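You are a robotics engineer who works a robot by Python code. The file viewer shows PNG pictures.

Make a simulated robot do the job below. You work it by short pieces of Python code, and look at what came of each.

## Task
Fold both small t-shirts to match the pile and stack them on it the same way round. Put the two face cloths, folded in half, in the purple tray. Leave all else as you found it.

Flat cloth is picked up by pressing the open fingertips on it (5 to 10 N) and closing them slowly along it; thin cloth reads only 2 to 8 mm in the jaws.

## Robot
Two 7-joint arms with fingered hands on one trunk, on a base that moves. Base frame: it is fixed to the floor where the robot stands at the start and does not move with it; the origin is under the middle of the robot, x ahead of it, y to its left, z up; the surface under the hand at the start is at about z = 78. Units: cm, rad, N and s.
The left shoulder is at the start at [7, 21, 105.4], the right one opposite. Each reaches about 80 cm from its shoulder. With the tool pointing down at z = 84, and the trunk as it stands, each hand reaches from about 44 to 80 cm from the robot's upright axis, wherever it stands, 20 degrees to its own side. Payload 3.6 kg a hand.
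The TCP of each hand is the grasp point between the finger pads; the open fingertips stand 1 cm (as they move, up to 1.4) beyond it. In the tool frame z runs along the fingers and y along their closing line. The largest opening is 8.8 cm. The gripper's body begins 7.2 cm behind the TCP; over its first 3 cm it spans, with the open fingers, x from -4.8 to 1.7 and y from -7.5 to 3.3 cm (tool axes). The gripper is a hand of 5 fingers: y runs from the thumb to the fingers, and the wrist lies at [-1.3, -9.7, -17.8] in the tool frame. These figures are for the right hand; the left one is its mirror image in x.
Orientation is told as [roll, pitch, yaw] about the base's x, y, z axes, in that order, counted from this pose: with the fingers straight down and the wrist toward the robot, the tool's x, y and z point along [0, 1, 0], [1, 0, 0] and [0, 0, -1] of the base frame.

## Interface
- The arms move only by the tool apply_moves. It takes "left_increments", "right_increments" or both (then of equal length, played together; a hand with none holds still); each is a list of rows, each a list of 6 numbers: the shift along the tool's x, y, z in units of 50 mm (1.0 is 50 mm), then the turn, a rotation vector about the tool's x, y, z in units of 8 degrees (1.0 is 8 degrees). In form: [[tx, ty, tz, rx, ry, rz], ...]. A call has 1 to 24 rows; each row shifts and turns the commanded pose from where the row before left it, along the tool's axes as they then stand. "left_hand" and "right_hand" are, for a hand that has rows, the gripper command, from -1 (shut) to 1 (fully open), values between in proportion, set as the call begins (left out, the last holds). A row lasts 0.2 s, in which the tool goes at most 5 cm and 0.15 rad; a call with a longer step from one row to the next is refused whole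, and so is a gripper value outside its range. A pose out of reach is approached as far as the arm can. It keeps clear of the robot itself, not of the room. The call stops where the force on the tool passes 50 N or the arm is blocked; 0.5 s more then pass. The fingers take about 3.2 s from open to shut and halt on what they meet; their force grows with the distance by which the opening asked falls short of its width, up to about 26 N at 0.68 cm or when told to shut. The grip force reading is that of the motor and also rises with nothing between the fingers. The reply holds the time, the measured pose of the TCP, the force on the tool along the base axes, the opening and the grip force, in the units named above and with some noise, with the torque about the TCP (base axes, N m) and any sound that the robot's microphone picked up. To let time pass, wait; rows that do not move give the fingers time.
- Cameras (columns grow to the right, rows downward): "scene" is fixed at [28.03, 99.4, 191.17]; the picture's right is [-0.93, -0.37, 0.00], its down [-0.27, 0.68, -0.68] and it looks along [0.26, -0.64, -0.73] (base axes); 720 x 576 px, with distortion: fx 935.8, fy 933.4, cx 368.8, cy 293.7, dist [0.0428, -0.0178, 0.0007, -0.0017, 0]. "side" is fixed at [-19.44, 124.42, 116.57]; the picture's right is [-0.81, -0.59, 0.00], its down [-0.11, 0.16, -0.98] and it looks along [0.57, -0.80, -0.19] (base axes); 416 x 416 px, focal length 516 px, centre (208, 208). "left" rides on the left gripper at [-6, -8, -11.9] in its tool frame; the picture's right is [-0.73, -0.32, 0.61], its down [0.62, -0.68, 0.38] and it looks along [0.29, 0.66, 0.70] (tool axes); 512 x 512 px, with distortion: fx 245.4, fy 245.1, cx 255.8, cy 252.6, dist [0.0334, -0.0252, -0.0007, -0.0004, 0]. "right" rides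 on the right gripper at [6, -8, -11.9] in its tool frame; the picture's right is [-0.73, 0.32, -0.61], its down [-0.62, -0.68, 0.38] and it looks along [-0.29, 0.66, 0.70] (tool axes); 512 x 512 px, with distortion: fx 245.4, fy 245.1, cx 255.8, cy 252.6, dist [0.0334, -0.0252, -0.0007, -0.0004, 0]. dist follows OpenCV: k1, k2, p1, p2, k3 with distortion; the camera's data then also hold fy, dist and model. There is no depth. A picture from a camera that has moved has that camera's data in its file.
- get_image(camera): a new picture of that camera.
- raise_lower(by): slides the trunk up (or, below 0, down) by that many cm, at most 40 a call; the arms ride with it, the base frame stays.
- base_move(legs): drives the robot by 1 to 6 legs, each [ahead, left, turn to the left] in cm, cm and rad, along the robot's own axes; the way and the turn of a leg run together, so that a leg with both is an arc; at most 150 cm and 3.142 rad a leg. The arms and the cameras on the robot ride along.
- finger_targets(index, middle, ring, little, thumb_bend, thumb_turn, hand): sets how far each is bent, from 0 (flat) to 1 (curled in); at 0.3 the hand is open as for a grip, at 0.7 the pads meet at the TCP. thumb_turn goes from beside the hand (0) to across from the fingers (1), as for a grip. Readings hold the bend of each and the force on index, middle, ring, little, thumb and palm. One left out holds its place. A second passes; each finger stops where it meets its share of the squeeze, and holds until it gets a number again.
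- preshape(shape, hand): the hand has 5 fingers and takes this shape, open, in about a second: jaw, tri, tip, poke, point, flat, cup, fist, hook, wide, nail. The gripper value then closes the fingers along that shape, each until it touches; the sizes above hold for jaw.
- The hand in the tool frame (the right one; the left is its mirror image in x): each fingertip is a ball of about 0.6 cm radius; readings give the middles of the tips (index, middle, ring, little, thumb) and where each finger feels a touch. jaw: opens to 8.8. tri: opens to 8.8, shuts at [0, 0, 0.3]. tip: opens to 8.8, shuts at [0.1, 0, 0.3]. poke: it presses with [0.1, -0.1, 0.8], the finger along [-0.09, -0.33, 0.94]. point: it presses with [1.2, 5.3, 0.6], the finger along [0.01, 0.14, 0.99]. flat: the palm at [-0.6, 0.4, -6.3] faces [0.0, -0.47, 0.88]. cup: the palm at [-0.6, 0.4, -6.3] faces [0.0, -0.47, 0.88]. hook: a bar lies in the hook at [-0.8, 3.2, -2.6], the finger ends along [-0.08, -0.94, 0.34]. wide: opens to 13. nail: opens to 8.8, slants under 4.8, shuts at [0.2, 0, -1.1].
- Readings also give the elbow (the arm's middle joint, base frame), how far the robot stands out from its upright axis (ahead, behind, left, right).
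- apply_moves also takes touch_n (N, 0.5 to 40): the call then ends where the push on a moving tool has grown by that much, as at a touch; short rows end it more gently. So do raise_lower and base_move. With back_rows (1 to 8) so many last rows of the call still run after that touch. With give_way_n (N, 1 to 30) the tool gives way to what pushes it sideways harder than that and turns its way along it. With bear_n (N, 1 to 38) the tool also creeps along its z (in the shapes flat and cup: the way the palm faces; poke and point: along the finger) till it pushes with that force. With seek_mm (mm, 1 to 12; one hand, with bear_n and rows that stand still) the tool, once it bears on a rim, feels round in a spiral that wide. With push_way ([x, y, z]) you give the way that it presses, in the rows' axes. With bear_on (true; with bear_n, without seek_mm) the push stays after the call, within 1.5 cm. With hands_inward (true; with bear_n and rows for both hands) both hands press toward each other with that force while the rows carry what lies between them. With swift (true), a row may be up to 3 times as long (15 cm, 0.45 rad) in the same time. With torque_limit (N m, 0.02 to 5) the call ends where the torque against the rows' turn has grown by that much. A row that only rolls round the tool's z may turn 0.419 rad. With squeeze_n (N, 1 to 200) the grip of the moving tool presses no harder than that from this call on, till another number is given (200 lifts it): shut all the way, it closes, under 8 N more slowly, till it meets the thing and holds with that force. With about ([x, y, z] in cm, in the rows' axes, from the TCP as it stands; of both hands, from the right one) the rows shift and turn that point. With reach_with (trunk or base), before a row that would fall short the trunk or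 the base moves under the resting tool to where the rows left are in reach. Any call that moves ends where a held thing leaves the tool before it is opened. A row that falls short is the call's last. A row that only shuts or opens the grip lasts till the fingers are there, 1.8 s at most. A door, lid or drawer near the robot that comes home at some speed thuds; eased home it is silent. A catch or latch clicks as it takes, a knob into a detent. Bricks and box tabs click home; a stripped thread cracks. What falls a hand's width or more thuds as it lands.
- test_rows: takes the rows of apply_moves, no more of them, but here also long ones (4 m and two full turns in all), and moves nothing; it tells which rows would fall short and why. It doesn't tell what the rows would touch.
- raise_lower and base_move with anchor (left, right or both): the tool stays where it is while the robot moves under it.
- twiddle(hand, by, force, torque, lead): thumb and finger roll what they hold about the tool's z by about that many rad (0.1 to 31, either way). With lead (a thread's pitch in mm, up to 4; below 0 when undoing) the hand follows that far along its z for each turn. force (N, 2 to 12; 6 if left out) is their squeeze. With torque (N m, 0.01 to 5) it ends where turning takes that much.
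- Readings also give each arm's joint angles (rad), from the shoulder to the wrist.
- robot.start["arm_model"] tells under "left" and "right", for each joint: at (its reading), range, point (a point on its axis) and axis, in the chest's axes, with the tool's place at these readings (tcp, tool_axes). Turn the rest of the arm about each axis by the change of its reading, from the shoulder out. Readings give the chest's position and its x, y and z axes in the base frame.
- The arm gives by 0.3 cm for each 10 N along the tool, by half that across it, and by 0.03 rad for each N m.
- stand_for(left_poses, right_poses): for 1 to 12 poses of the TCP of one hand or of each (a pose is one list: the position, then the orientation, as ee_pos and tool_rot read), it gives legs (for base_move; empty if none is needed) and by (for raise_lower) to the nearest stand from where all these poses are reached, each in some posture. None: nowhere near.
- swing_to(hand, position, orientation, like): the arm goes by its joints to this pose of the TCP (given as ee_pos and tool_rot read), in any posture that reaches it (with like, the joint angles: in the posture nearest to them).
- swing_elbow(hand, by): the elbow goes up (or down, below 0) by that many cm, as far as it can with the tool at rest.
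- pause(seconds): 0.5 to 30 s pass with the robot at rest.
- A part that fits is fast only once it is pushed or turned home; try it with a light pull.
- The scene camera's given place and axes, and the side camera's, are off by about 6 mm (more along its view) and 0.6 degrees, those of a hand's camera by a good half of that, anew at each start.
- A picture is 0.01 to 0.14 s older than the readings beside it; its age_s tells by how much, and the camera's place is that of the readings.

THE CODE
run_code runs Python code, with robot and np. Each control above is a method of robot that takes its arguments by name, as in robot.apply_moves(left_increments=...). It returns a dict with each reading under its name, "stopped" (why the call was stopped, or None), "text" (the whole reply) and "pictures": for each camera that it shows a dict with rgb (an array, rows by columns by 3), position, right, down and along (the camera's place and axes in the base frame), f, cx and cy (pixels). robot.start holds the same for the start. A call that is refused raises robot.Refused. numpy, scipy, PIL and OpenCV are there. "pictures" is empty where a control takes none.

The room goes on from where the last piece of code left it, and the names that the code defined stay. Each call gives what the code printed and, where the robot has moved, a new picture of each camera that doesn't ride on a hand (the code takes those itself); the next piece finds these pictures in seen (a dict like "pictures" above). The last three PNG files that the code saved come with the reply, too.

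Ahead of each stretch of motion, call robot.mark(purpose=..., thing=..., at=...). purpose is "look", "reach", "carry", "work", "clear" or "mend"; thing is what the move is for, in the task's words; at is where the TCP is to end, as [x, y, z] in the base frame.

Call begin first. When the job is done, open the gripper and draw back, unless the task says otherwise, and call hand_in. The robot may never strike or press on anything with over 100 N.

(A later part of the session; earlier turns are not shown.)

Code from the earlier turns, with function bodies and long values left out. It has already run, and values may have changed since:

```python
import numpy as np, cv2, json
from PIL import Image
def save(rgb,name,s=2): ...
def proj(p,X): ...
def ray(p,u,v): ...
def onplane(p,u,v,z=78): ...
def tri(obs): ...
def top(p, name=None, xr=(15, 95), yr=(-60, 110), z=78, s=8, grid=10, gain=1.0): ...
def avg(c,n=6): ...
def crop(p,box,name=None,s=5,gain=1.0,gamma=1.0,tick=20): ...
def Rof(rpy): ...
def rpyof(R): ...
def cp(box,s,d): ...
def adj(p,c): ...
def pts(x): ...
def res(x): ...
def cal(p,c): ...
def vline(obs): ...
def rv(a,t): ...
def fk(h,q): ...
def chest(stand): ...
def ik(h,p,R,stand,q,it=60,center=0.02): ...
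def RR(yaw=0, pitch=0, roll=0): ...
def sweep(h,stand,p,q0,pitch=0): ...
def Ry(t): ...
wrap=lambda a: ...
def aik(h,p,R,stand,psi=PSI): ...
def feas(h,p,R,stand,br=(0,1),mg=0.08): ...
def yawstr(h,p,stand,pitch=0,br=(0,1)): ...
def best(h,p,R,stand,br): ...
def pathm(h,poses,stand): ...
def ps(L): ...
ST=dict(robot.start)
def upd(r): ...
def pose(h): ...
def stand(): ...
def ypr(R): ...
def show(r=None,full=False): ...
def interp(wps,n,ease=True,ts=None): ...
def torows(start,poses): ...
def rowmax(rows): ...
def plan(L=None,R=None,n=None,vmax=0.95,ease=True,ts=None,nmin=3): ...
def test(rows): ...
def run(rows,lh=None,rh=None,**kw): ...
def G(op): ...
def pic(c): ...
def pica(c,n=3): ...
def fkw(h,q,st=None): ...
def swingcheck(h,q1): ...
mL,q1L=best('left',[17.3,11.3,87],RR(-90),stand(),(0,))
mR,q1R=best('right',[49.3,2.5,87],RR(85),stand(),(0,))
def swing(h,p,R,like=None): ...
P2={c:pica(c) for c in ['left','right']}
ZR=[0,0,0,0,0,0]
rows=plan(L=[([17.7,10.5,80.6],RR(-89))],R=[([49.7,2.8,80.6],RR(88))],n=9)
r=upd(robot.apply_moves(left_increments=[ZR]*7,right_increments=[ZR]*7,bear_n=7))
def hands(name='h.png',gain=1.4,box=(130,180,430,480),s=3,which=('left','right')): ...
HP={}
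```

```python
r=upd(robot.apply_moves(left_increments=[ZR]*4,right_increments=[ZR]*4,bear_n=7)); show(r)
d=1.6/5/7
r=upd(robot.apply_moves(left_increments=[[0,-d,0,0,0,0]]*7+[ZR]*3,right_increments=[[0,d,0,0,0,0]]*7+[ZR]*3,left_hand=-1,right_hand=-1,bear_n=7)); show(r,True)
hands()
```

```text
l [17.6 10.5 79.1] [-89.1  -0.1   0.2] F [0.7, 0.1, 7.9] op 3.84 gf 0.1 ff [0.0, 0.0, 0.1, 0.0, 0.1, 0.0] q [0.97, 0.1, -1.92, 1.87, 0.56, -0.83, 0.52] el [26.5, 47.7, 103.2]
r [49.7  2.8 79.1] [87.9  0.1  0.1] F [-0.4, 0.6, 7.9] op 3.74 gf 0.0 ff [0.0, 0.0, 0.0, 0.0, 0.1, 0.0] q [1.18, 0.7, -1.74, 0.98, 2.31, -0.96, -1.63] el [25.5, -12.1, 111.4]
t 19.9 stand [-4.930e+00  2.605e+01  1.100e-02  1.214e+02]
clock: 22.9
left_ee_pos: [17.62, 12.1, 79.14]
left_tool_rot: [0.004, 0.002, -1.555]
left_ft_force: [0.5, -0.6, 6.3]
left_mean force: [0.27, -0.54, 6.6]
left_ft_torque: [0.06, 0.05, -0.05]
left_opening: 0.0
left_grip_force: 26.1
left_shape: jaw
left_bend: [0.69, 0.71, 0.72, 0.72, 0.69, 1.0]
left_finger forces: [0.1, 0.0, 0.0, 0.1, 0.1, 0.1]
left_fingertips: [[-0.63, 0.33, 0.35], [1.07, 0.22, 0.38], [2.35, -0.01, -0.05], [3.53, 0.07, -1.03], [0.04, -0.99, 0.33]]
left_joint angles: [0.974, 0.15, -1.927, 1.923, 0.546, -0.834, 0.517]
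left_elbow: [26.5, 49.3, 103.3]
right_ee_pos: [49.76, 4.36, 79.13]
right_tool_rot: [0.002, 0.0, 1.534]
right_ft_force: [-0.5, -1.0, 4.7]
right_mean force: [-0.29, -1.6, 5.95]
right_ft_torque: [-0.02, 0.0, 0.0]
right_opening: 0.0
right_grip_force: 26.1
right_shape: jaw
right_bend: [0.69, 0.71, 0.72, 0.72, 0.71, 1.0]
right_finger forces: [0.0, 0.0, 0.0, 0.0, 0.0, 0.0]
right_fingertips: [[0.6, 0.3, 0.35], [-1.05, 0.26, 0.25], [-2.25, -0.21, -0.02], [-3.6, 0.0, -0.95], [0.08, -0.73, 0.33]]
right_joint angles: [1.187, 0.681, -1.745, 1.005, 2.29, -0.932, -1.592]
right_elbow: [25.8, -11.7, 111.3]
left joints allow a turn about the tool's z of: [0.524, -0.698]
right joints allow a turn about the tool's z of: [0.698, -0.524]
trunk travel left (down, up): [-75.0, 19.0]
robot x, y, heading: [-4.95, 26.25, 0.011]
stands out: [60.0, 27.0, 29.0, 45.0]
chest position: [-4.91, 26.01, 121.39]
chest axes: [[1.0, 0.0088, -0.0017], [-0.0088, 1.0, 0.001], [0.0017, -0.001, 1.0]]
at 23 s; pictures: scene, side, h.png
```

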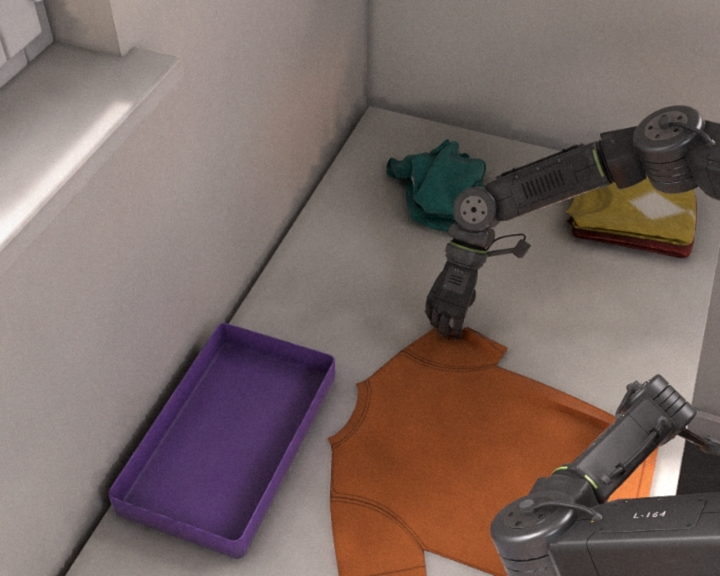

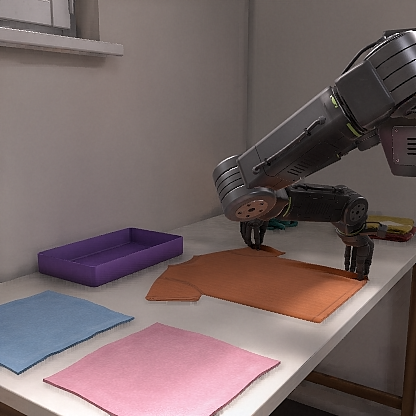

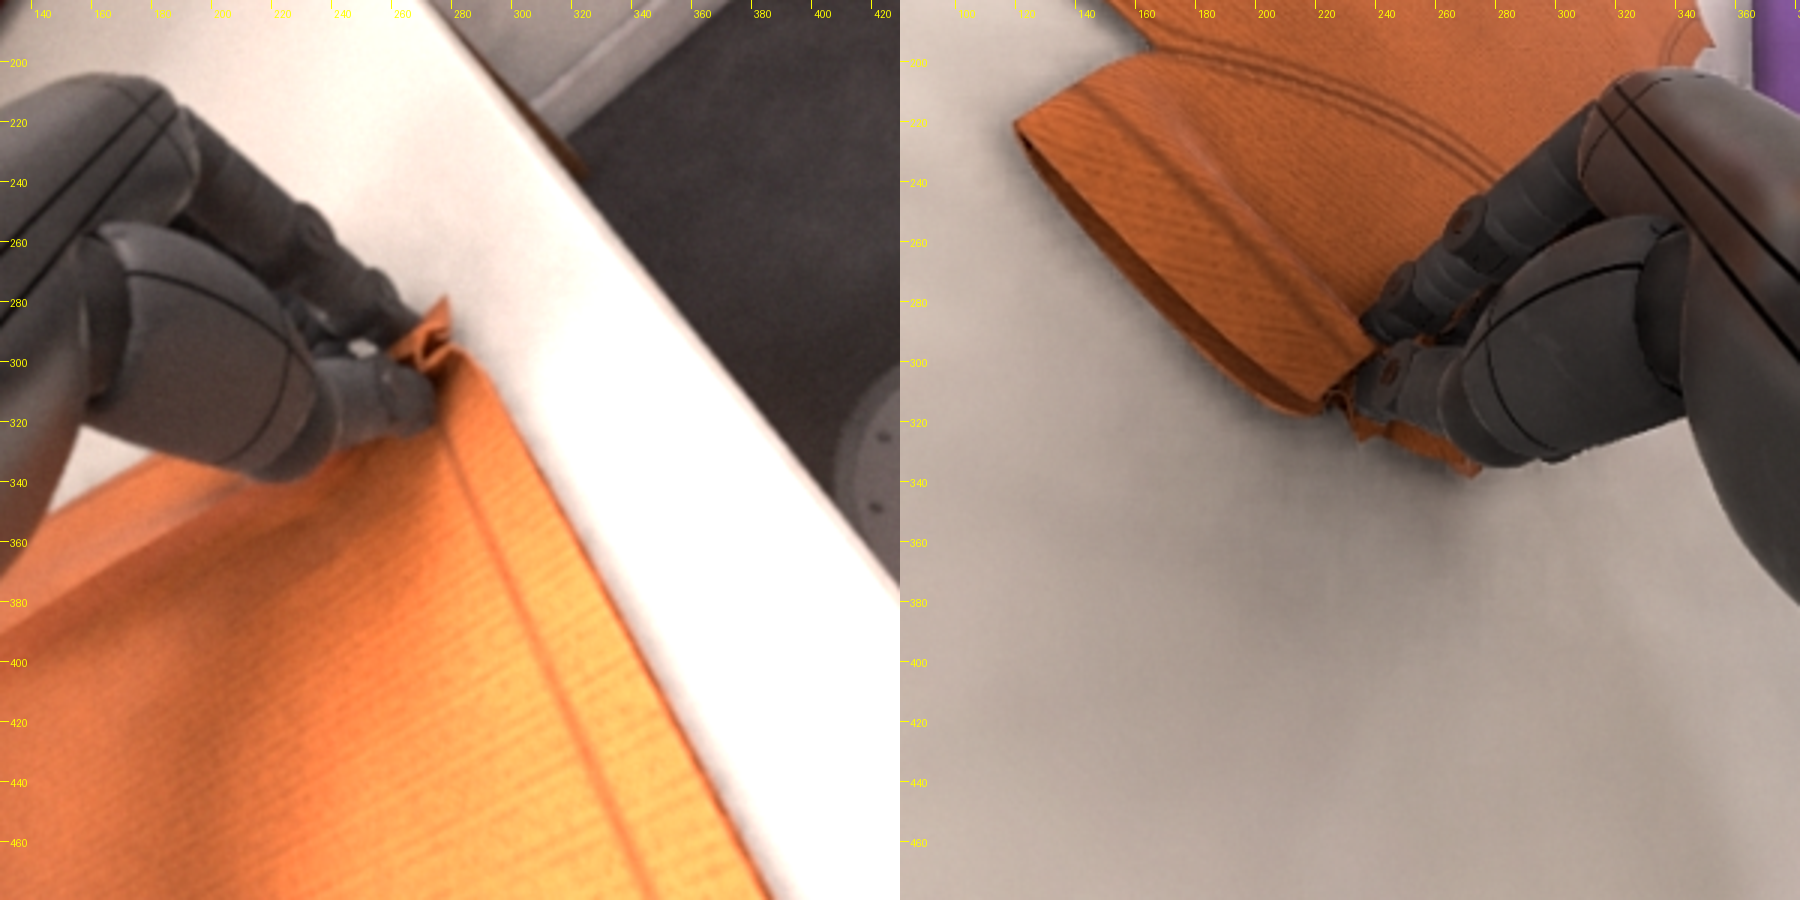

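```python
robot.mark(purpose='work',thing='orange t-shirt, fold the right side in',at=[17.5,18.6,80.4])
Lw=[([17.6,13.2,81.3],RR(-89,8)),([17.6,16.2,83.2],RR(-89,18)),([17.5,18.6,83],RR(-89,28)),([17.5,18.8,80.6],RR(-89,35))]
Rw=[([49.6,8,85],RR(88,-5)),([49.4,16.5,89],RR(88,-12)),([49.2,24.5,86],RR(88,-20)),([49.1,27.6,80.8],RR(88,-25))]
rows=plan(L=Lw,R=Rw,n=20,ts=[0,1,2.3,3.5,4.5]); t=test(rows)
if 'short' not in t:
    r=run(rows); show(r); hands(box=(60,100,460,500),s=2)
```

```text
20 rows: every row is in reach
left fingertips at the last pose, as now bent (base frame): [[16.9, 18.4, 80.1], [18.6, 18.5, 80.1], [19.9, 19.0, 80.2], [21.0, 19.5, 81.1], [17.5, 19.5, 79.5]]
right fingertips at the last pose, as now bent (base frame): [[48.4, 27.8, 80.1], [50.1, 27.7, 80.2], [51.3, 27.4, 80.6], [52.6, 28.0, 81.4], [49.0, 26.9, 80.6]]
l [17.5 18.8 80.3] [-89.   34.9   0.1] F [1.2, 1.3, 0.8] op 0.0 gf 26.5 ff [0.0, 0.0, 0.0, 0.0, 0.0, 0.0] q [0.64, 0.67, -1.76, 1.99, 0.13, -0.03, 0.41] el [16.5, 64.1, 100.2]
r [49.  27.7 80.6] [ 88.3 -25.    0. ] F [-0.9, -1.5, -2.0] op 0.0 gf 25.9 ff [0.1, 0.0, 0.0, 0.1, 0.1, 0.0] q [1.39, 0.01, -2.05, 0.92, 1.87, -0.91, -0.71] el [32.0, 7.6, 114.4]
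t 28.8 stand [-4.7900e+00  2.6200e+01  1.1000e-02  1.2134e+02]
at 29 s; pictures: scene, side, h.png
```

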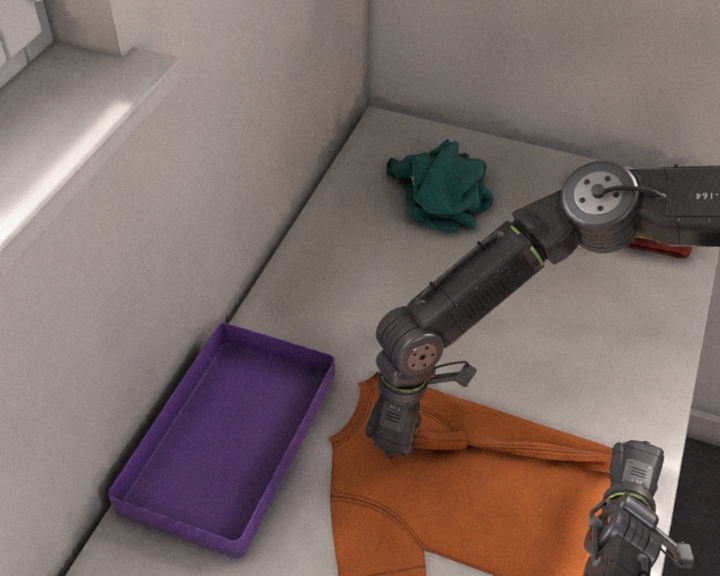

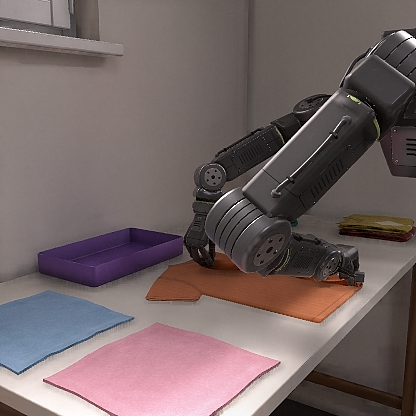

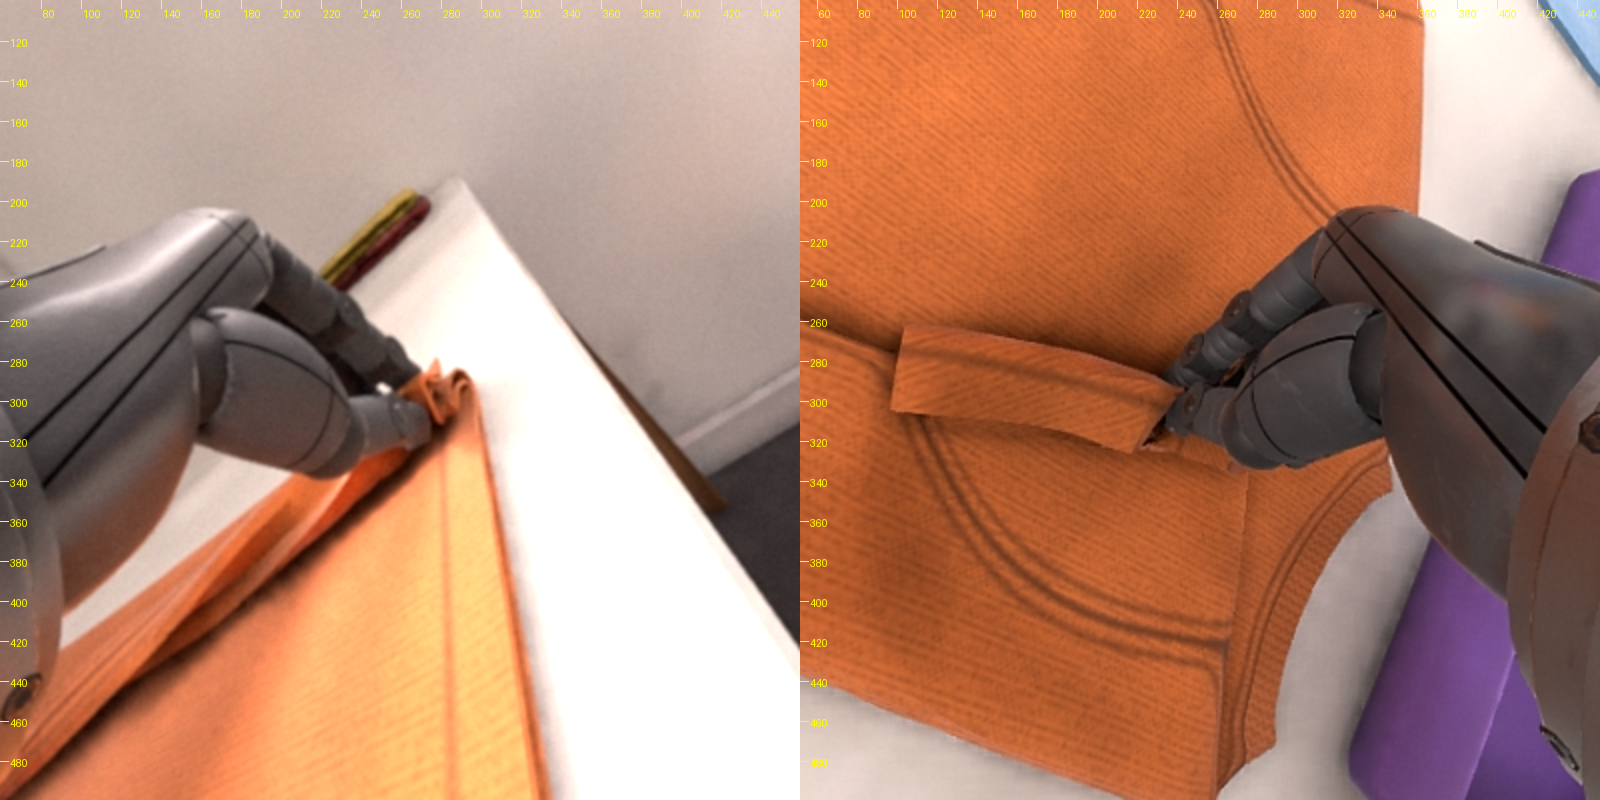

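```python
top(pic('scene'),'t0.png',xr=(8,68),yr=(-5,55),z=78.6,s=14,grid=5)
robot.mark(purpose='clear',thing='orange t-shirt',at=[17.5,21.5,87])
rows=plan(L=[([17.5,19.3,80.8],RR(-89,35)),([17.8,22,88],RR(-85,20))],R=[([49.1,28.1,81],RR(88,-25)),([47.5,29,89],RR(88,-15))],n=10,ts=[0,1,2.2],ease=False)
r=run(rows,lh=G(3.8),rh=G(3.8)); show(r); hands(box=(60,100,460,500),s=2)
top(pica('scene'),'t1.png',xr=(8,68),yr=(-5,55),z=78.6,s=14,grid=5)
```

```text
l [17.8 22.  88. ] [-85.1  20.1  -0.2] F [0.5, 0.4, -0.4] op 3.88 gf 0.0 ff [0.1, 0.1, 0.1, 0.0, 0.0, 0.1] q [0.92, 0.74, -1.83, 2.39, 0.3, -0.55, 0.52] el [20.7, 65.9, 106.0]
r [47.5 29.  89. ] [ 88.  -15.3   0.1] F [-0.5, -0.7, -1.8] op 3.81 gf 0.0 ff [0.0, 0.1, 0.0, 0.0, 0.0, 0.0] q [1.57, 0.19, -2.01, 1.27, 1.94, -0.83, -0.6] el [32.7, 2.2, 120.3]
t 31.7 stand [-4.770e+00  2.620e+01  1.100e-02  1.214e+02]
at 32 s; pictures: scene, side, t0.png, h.png, t1.png
```

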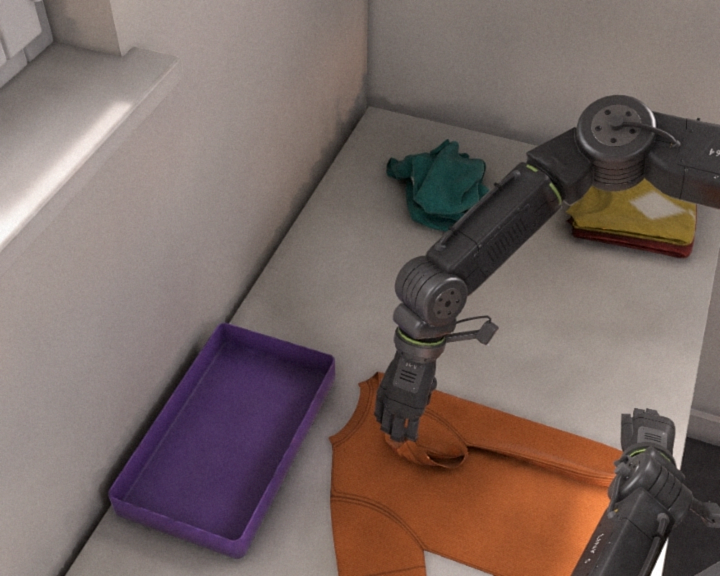

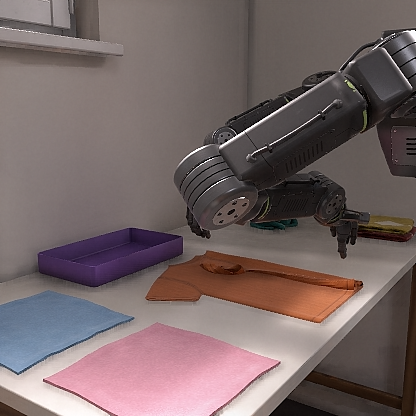

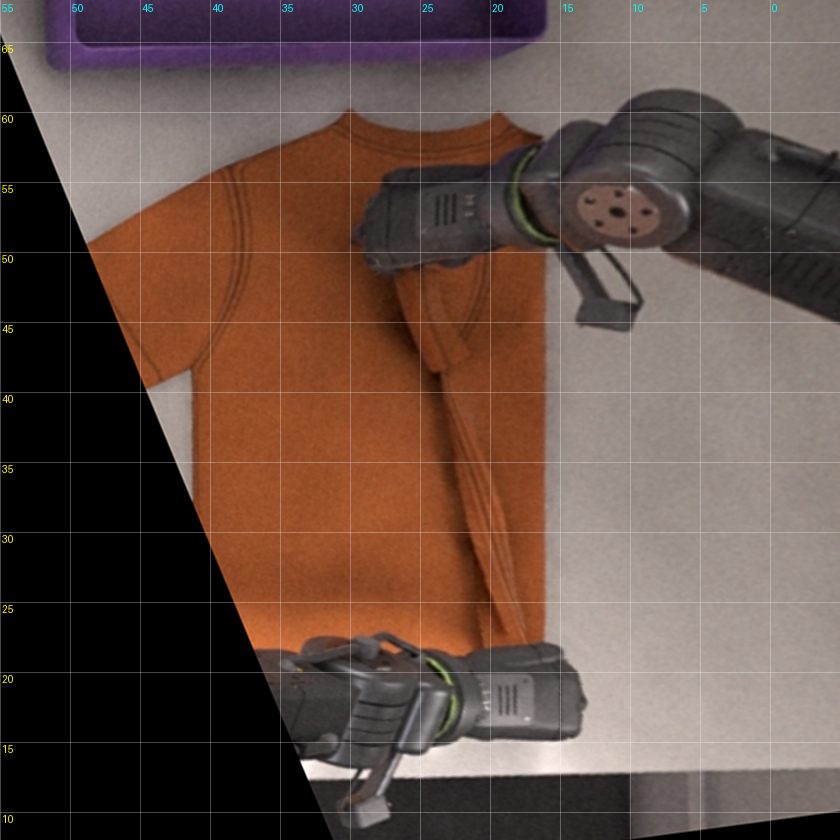

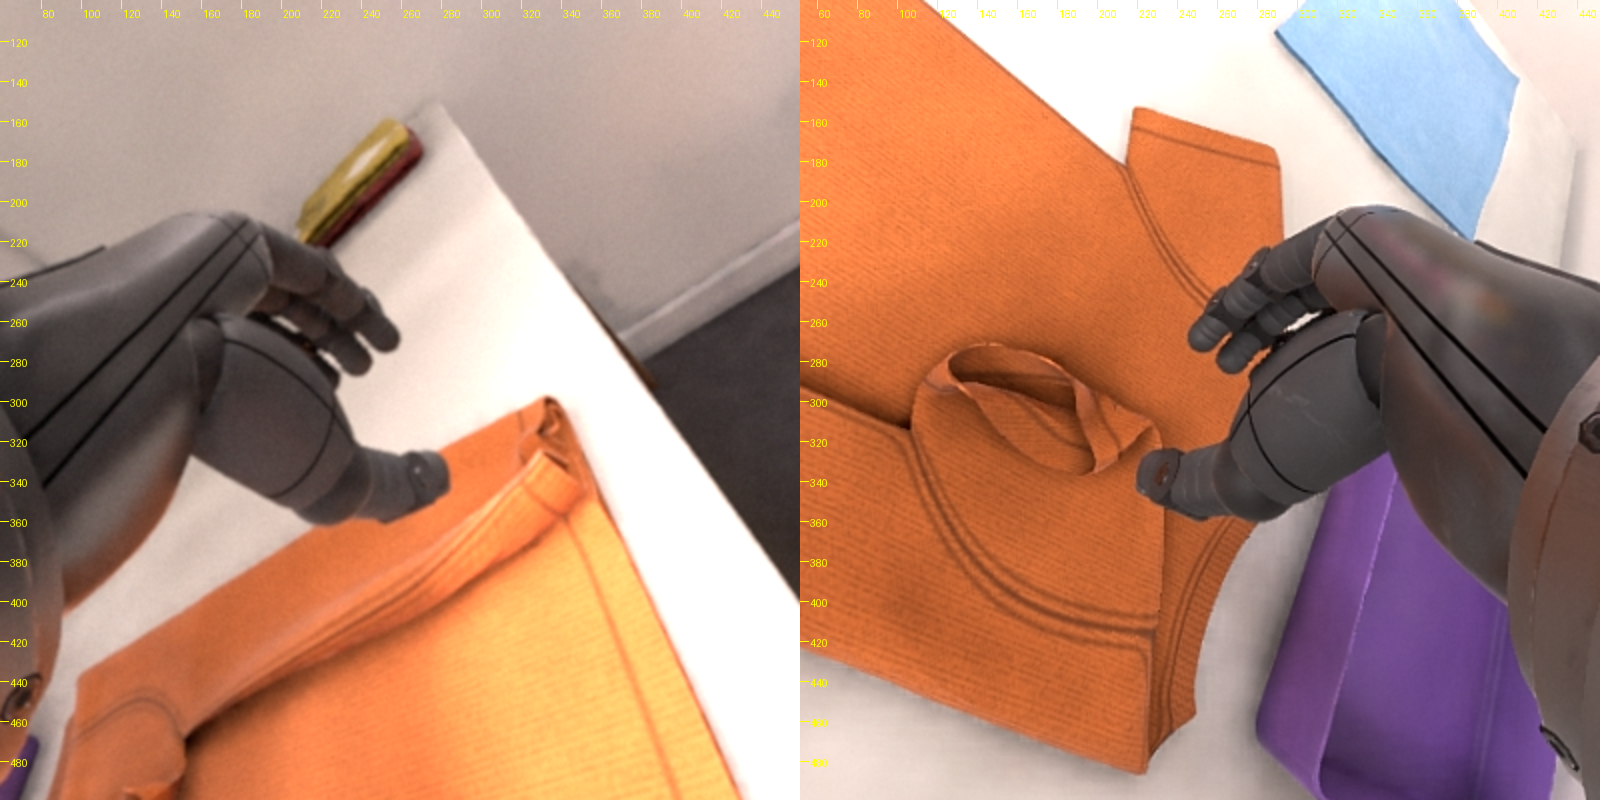

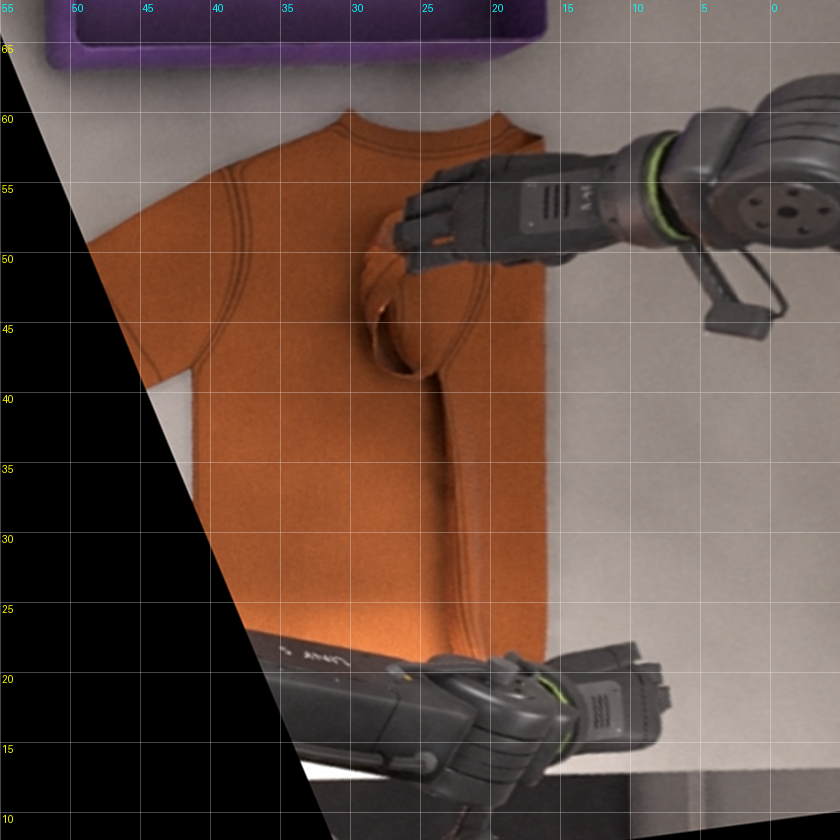

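```python
robot.mark(purpose='work',thing='orange t-shirt, smooth the flap',at=[46,32,80.4])
Lw=[([18.3,17.5,82.5],RR(-89,10)),([18.5,17.3,80.3],RR(-89,10)),([18.5,23.5,80.2],RR(-89,10)),([19,26,83],RR(-88,10))]
Rw=[([46.5,22.5,83],RR(88,-10)),([46.3,22.8,80.5],RR(88,-10)),([46,31,80.3],RR(88,-10)),([45.5,34,83],RR(88,-10))]
rows=plan(L=Lw,R=Rw,n=17,ts=[0,1.3,2,4,4.8]); t=test(rows)
if 'short' not in t:
    r=run(rows,lh=G(2.6),rh=G(2.6)); show(r); hands(box=(60,100,460,500),s=2)
# the way to the left side's grips: hands swap near and far
Lw=[([26,42,90],RR(-80,5)),([48.5,48.8,84],RR(-88,0))]
Rw=[([34,27,88],RR(88,0)),([16.8,38.5,84],RR(91,0))]
rows=plan(L=Lw,R=Rw,n=16); t=test(rows)
```

```text
17 rows: every row is in reach
left fingertips at the last pose, as now bent (base frame): [[18.6, 23.5, 83.2], [20.1, 23.6, 83.2], [21.4, 23.6, 83.5], [22.7, 23.7, 84.5], [18.9, 28.6, 82.4]]
right fingertips at the last pose, as now bent (base frame): [[45.1, 36.5, 82.3], [46.5, 36.4, 82.3], [47.9, 36.5, 82.5], [49.2, 36.7, 83.5], [45.4, 31.4, 83.1]]
l [19. 26. 83.] [-87.7  10.1  -0.1] F [0.2, 0.2, -0.2] op 2.41 gf 0.2 ff [0.0, 0.1, 0.0, 0.0, 0.0, 0.0] q [1.07, 0.74, -2.0, 2.3, 0.43, -0.52, 0.43] el [22.4, 66.2, 108.5]
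r [45.5 34.  83. ] [ 88.  -10.2   0. ] F [-0.8, -1.0, -0.2] op 2.52 gf 0.1 ff [0.0, 0.0, 0.0, 0.0, 0.0, 0.1] q [1.42, 0.09, -2.01, 1.18, 1.89, -0.68, -0.6] el [32.3, 5.4, 115.5]
t 35.6 stand [-4.770e+00  2.622e+01  1.100e-02  1.213e+02]
16 rows: every row is in reach
left fingertips at the last pose, as now bent (base frame): [[48.1, 46.8, 83.7], [49.6, 46.9, 83.8], [50.9, 46.9, 84.1], [52.2, 46.6, 85.1], [48.5, 50.6, 83.8]]
right fingertips at the last pose, as now bent (base frame): [[16.3, 40.4, 83.7], [17.7, 40.5, 83.7], [19.1, 40.5, 84.0], [20.4, 40.7, 85.0], [16.8, 36.7, 83.7]]
at 36 s; pictures: scene, side, h.png
```

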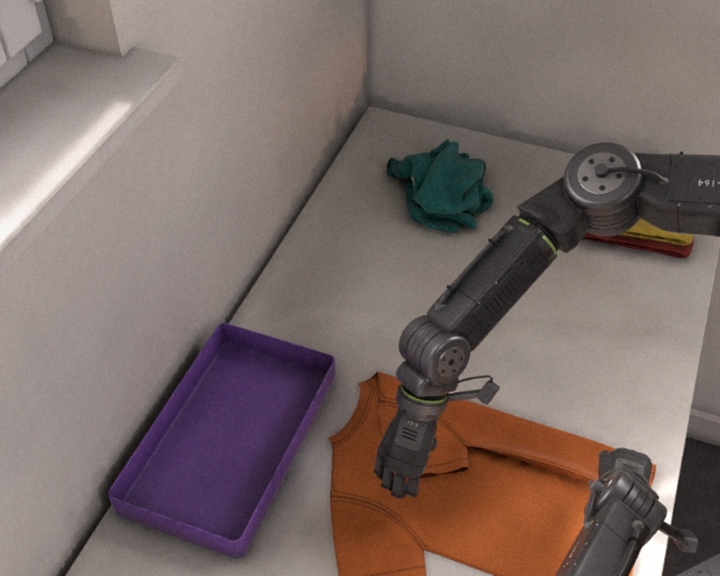

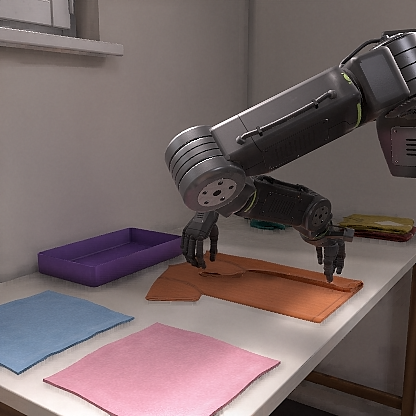

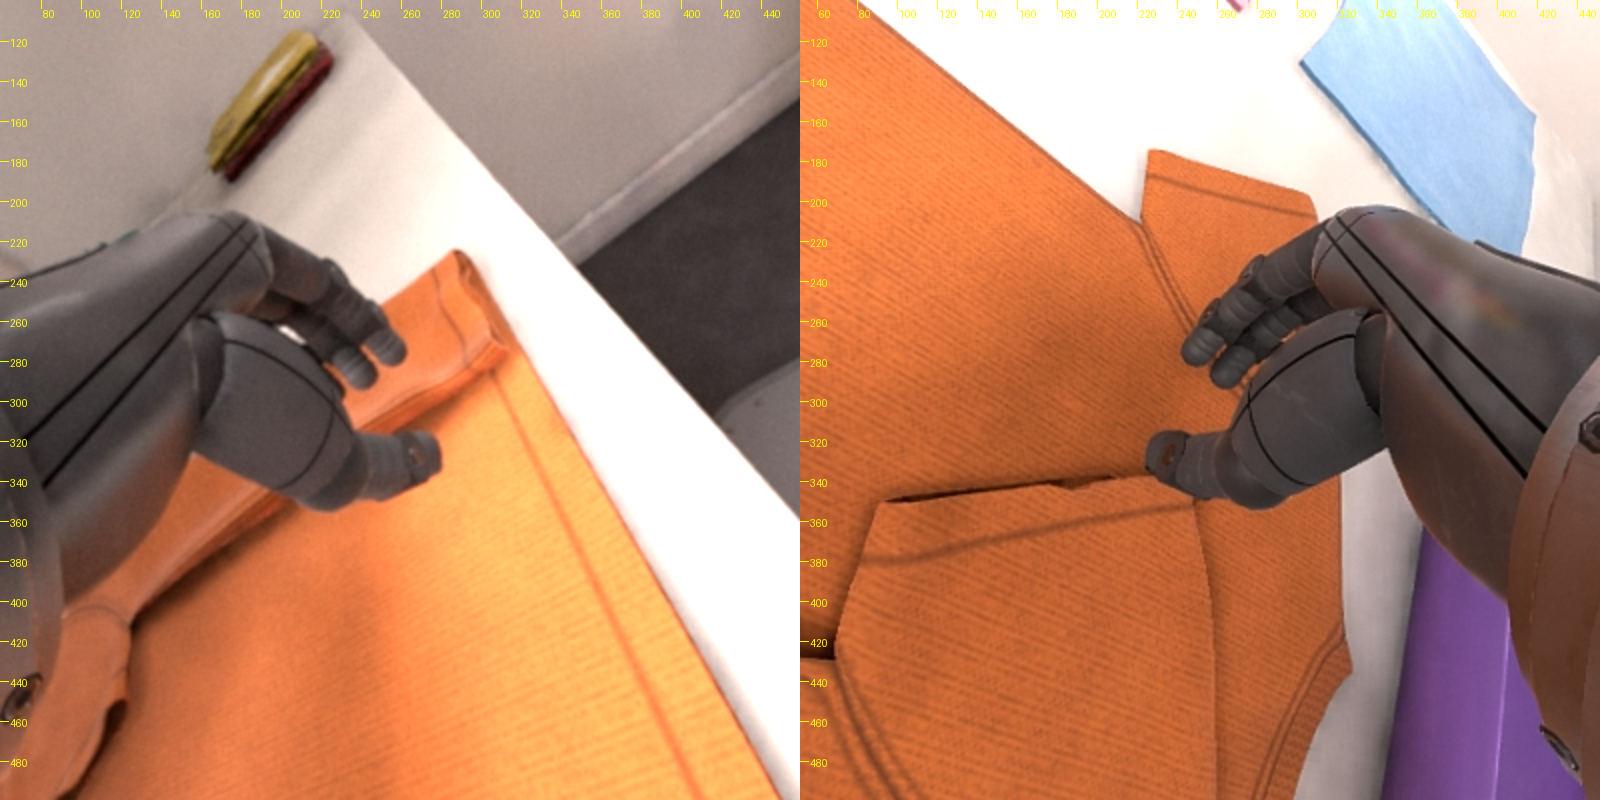

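```python
robot.mark(purpose='reach',thing='orange t-shirt, left edge',at=[48.5,48.8,84])
r=run(rows); show(r)
def tops(cs,name='t1.png',z=78.5,s=20,grid=2,gain=1.2):
    ims=[top(pica(c,2),None,xr=xr,yr=yr,z=z,s=s,grid=grid,gain=gain) for c,xr,yr in cs]
    W=Image.new('RGB',(sum(i.width for i in ims),max(i.height for i in ims))); x=0
    for i in ims: W.paste(i,(x,0)); x+=i.width
    W.save(name)
tops([('left',(34,64),(28,58)),('right',(6,36),(22,52))],s=25)
top(pica('scene'),'t0.png',xr=(8,68),yr=(-5,55),z=78.6,s=14,grid=5)
```

```text
l [48.5 48.8 84.1] [-88.    0.1  -0.1] F [-0.1, -0.3, 0.0] op 2.41 gf 0.2 ff [0.0, 0.0, 0.0, 0.1, 0.1, 0.0] q [1.34, 0.78, -1.85, 1.21, 2.31, -0.91, -1.5] el [24.5, 67.0, 115.21]
r [16.8 38.6 84. ] [90.7  0.1  0. ] F [0.3, 0.5, 0.8] op 2.52 gf 0.0 ff [0.0, 0.0, 0.1, 0.0, 0.1, 0.0] q [1.15, 0.18, -1.97, 2.12, 0.58, -0.87, 0.66] el [29.7, 2.6, 107.9]
t 40.0 stand [-4.7700e+00  2.6270e+01  1.1000e-02  1.2137e+02]
at 40 s; pictures: scene, side, t1.png, t0.png
```

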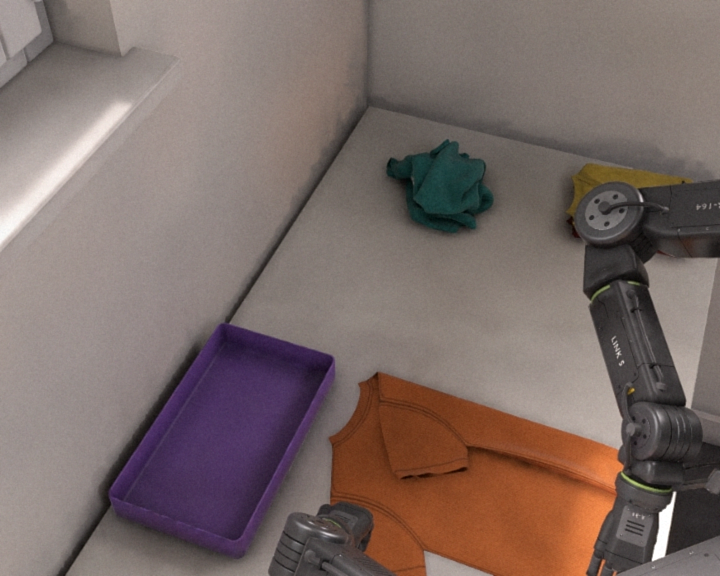

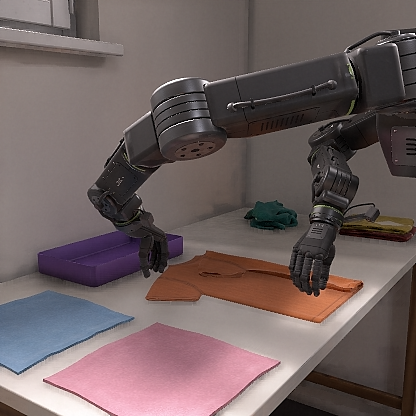

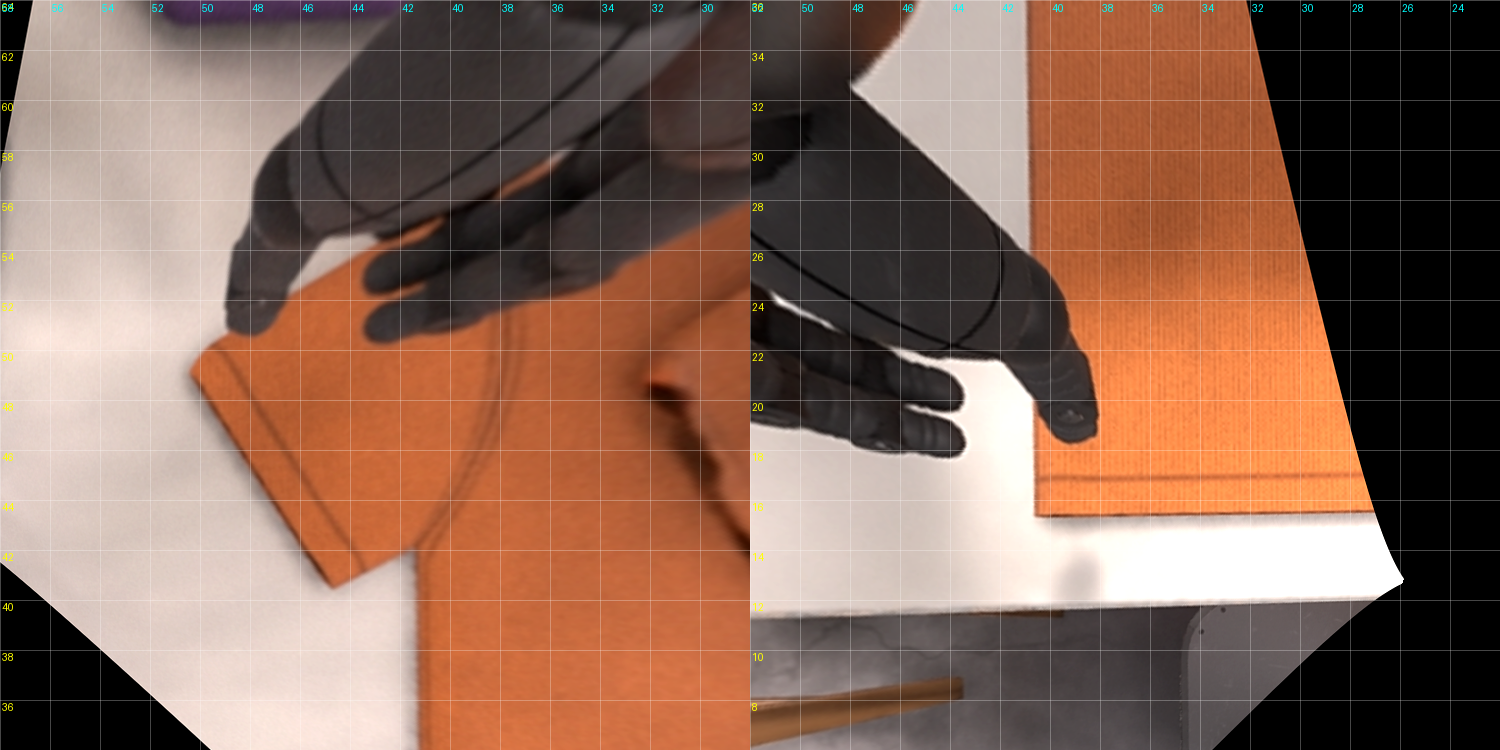

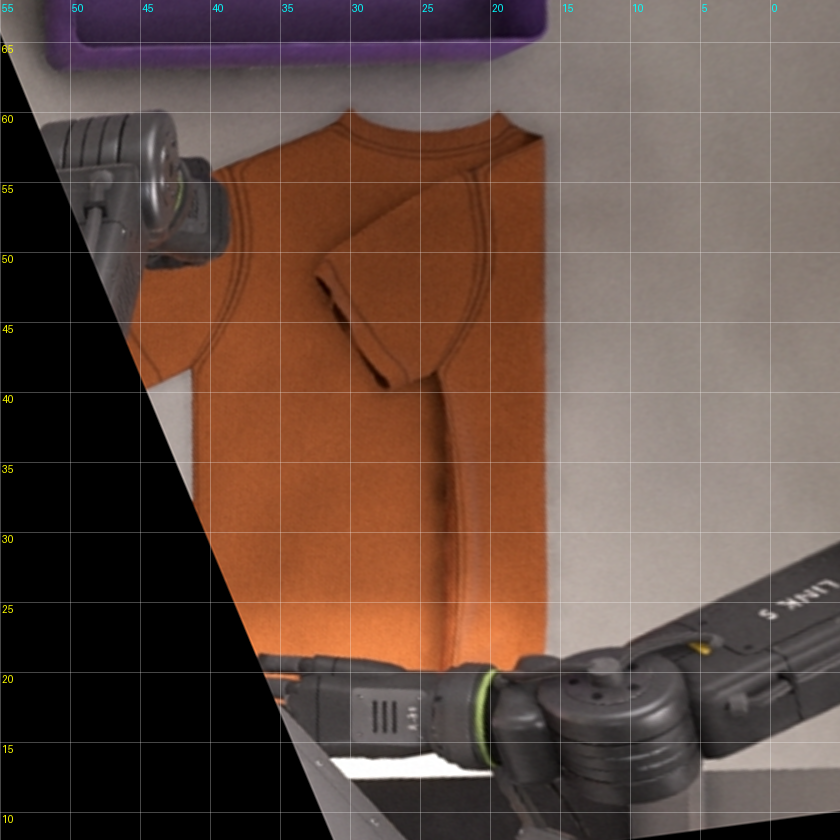

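```python
def press(hs,n=5,N=7):
    return upd(robot.apply_moves(**{h+'_increments':[ZR]*n for h in hs},bear_n=N))
def shut(shift,N=7,extra=3):
    """shift: {hand: cm along tool y} while closing"""
    op=max(ST[h+'_opening'] for h in shift); n=max(2,int(round(op/2.75/0.2)))
    a={}
    for h,s in shift.items():
        a[h+'_increments']=[[0,s/5/n,0,0,0,0]]*n+[ZR]*extra; a[h+'_hand']=-1
    return upd(robot.apply_moves(**a,bear_n=N))
robot.mark(purpose='reach',thing='orange t-shirt, left edge',at=[48.9,47.8,79.1])
r=run(plan(L=[([48.9,47.8,79.4],RR(-88))],R=[([16.7,38.4,79.4],RR(91))],n=5))
r=press(['left','right']); show(r)
r=shut({'left':1.1,'right':-1.1}); show(r); hands()
```

```text
l [48.9 47.8 79.1] [-88.1  -0.2   0.2] F [-0.6, -0.1, 7.1] op 2.48 gf 0.0 ff [0.0, 0.0, 0.0, 0.0, 0.1, 0.0] q [1.24, 0.67, -1.84, 1.04, 2.35, -0.88, -1.61] el [25.6, 64.4, 112.2]
r [16.7 38.4 79.1] [91.3 -0.   0. ] F [0.5, 0.4, 8.8] op 2.62 gf 0.0 ff [0.0, 0.0, 0.1, 0.0, 0.1, 0.0] q [1.06, 0.18, -2.02, 1.99, 0.51, -0.78, 0.62] el [28.2, 2.6, 105.3]
t 43.1 stand [-4.9400e+00  2.6180e+01  1.1000e-02  1.2136e+02]
l [49.  46.7 79.2] [-88.1  -0.3   0.2] F [-0.4, 0.2, 5.0] op 0.0 gf 25.9 ff [0.0, 0.1, 0.1, 0.1, 0.0, 0.1] q [1.24, 0.66, -1.85, 1.06, 2.34, -0.87, -1.58] el [25.8, 64.0, 112.2]
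r [16.6 37.4 79.2] [91.3  0.2  0.1] F [-0.7, 1.3, 7.1] op 0.0 gf 25.6 ff [0.1, 0.0, 0.0, 0.0, 0.0, 0.0] q [1.06, 0.21, -2.03, 2.02, 0.49, -0.78, 0.61] el [28.1, 1.4, 105.3]
t 45.4 stand [-4.9100e+00  2.6220e+01  1.1000e-02  1.2135e+02]
at 46 s; pictures: scene, side, h.png
```

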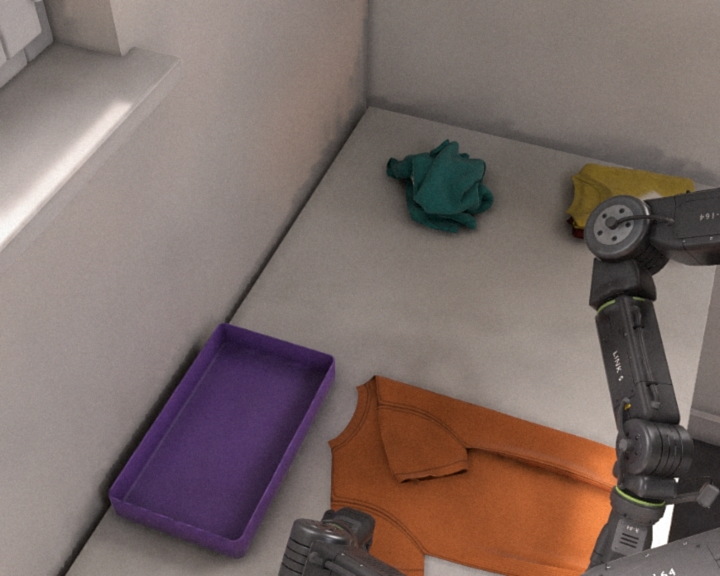

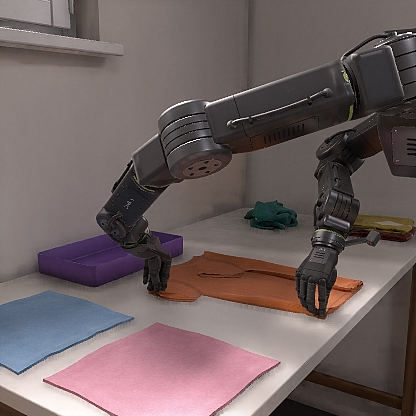

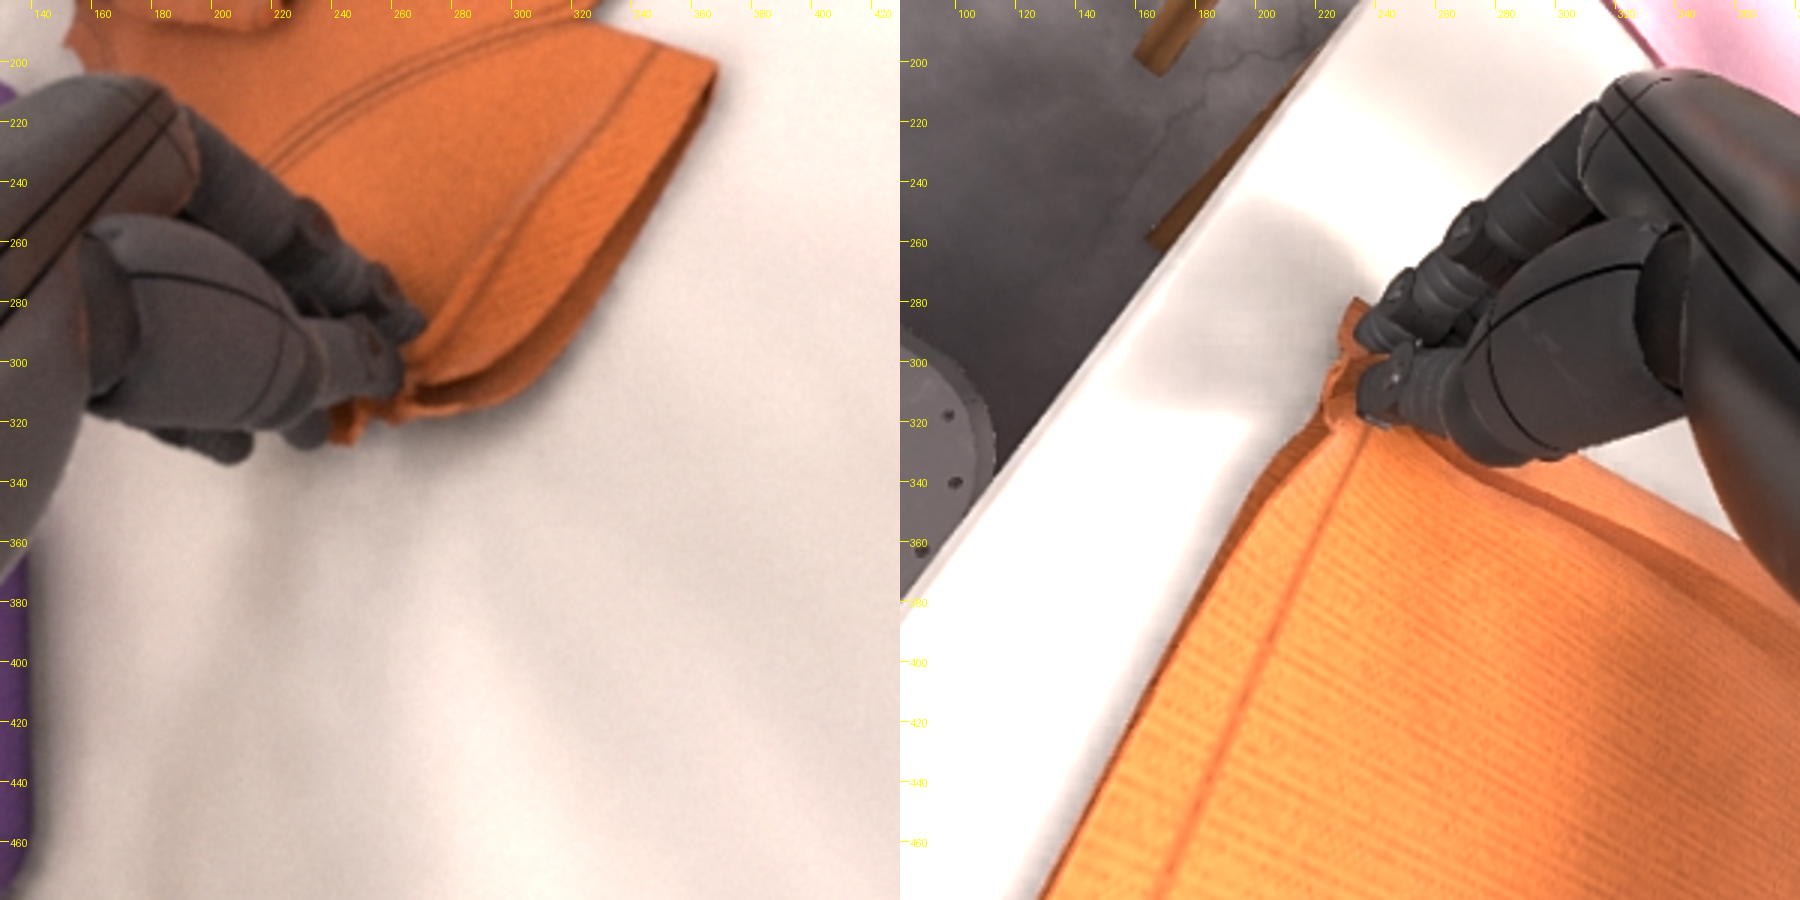

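```python
robot.mark(purpose='work',thing='orange t-shirt, fold the left side in',at=[49.3,21.3,81])
Rw=[([16.6,36.3,81.4],RR(91,8)),([16.7,33.3,83.5],RR(91,18)),([16.7,30.8,83.2],RR(91,28)),([16.7,30.5,80.6],RR(91,35))]
Lw=[([49.0,43,85.5],RR(-88,-5)),([49.1,33.8,90],RR(-88,-12)),([49.2,24.8,86.7],RR(-88,-20)),([49.2,21.4,81.1],RR(-88,-25))]
rows=plan(L=Lw,R=Rw,n=19,ts=[0,1,2.3,3.5,4.5]); t=test(rows)
if 'short' not in t:
    r=run(rows); show(r); hands(box=(60,100,460,500),s=2)
    top(pica('scene'),'t0.png',xr=(8,68),yr=(-5,55),z=78.6,s=14,grid=5)
```

```text
19 rows: every row is in reach
left fingertips at the last pose, as now bent (base frame): [[48.6, 21.2, 80.3], [50.2, 21.1, 80.3], [51.5, 21.7, 80.9], [52.8, 21.1, 81.7], [49.4, 21.4, 80.6]]
right fingertips at the last pose, as now bent (base frame): [[16.4, 30.9, 80.2], [17.8, 30.9, 80.2], [19.2, 30.4, 80.3], [20.4, 29.9, 81.2], [17.0, 30.0, 79.7]]
l [49.2 21.4 80.9] [-88.  -24.8  -0.3] F [-0.2, -0.8, 0.6] op 0.0 gf 2.9 ff [0.0, 0.0, 0.0, 0.1, 0.0, 0.0] q [1.31, -0.11, -1.92, 0.74, 1.79, -1.0, -0.74] el [30.7, 41.4, 112.6]
r [16.8 30.4 80.3] [91.1 34.9 -0.2] F [1.4, 2.4, 3.1] op 0.0 gf 26.1 ff [0.0, 0.0, 0.1, 0.1, 0.1, 0.0] q [0.66, 0.77, -1.8, 2.03, 0.01, 0.05, 0.5] el [16.4, -14.0, 102.0]
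t 50.9 stand [-4.7900e+00  2.6010e+01  1.1000e-02  1.2142e+02]
at 55 s; pictures: scene, side, h.png, t0.png
```

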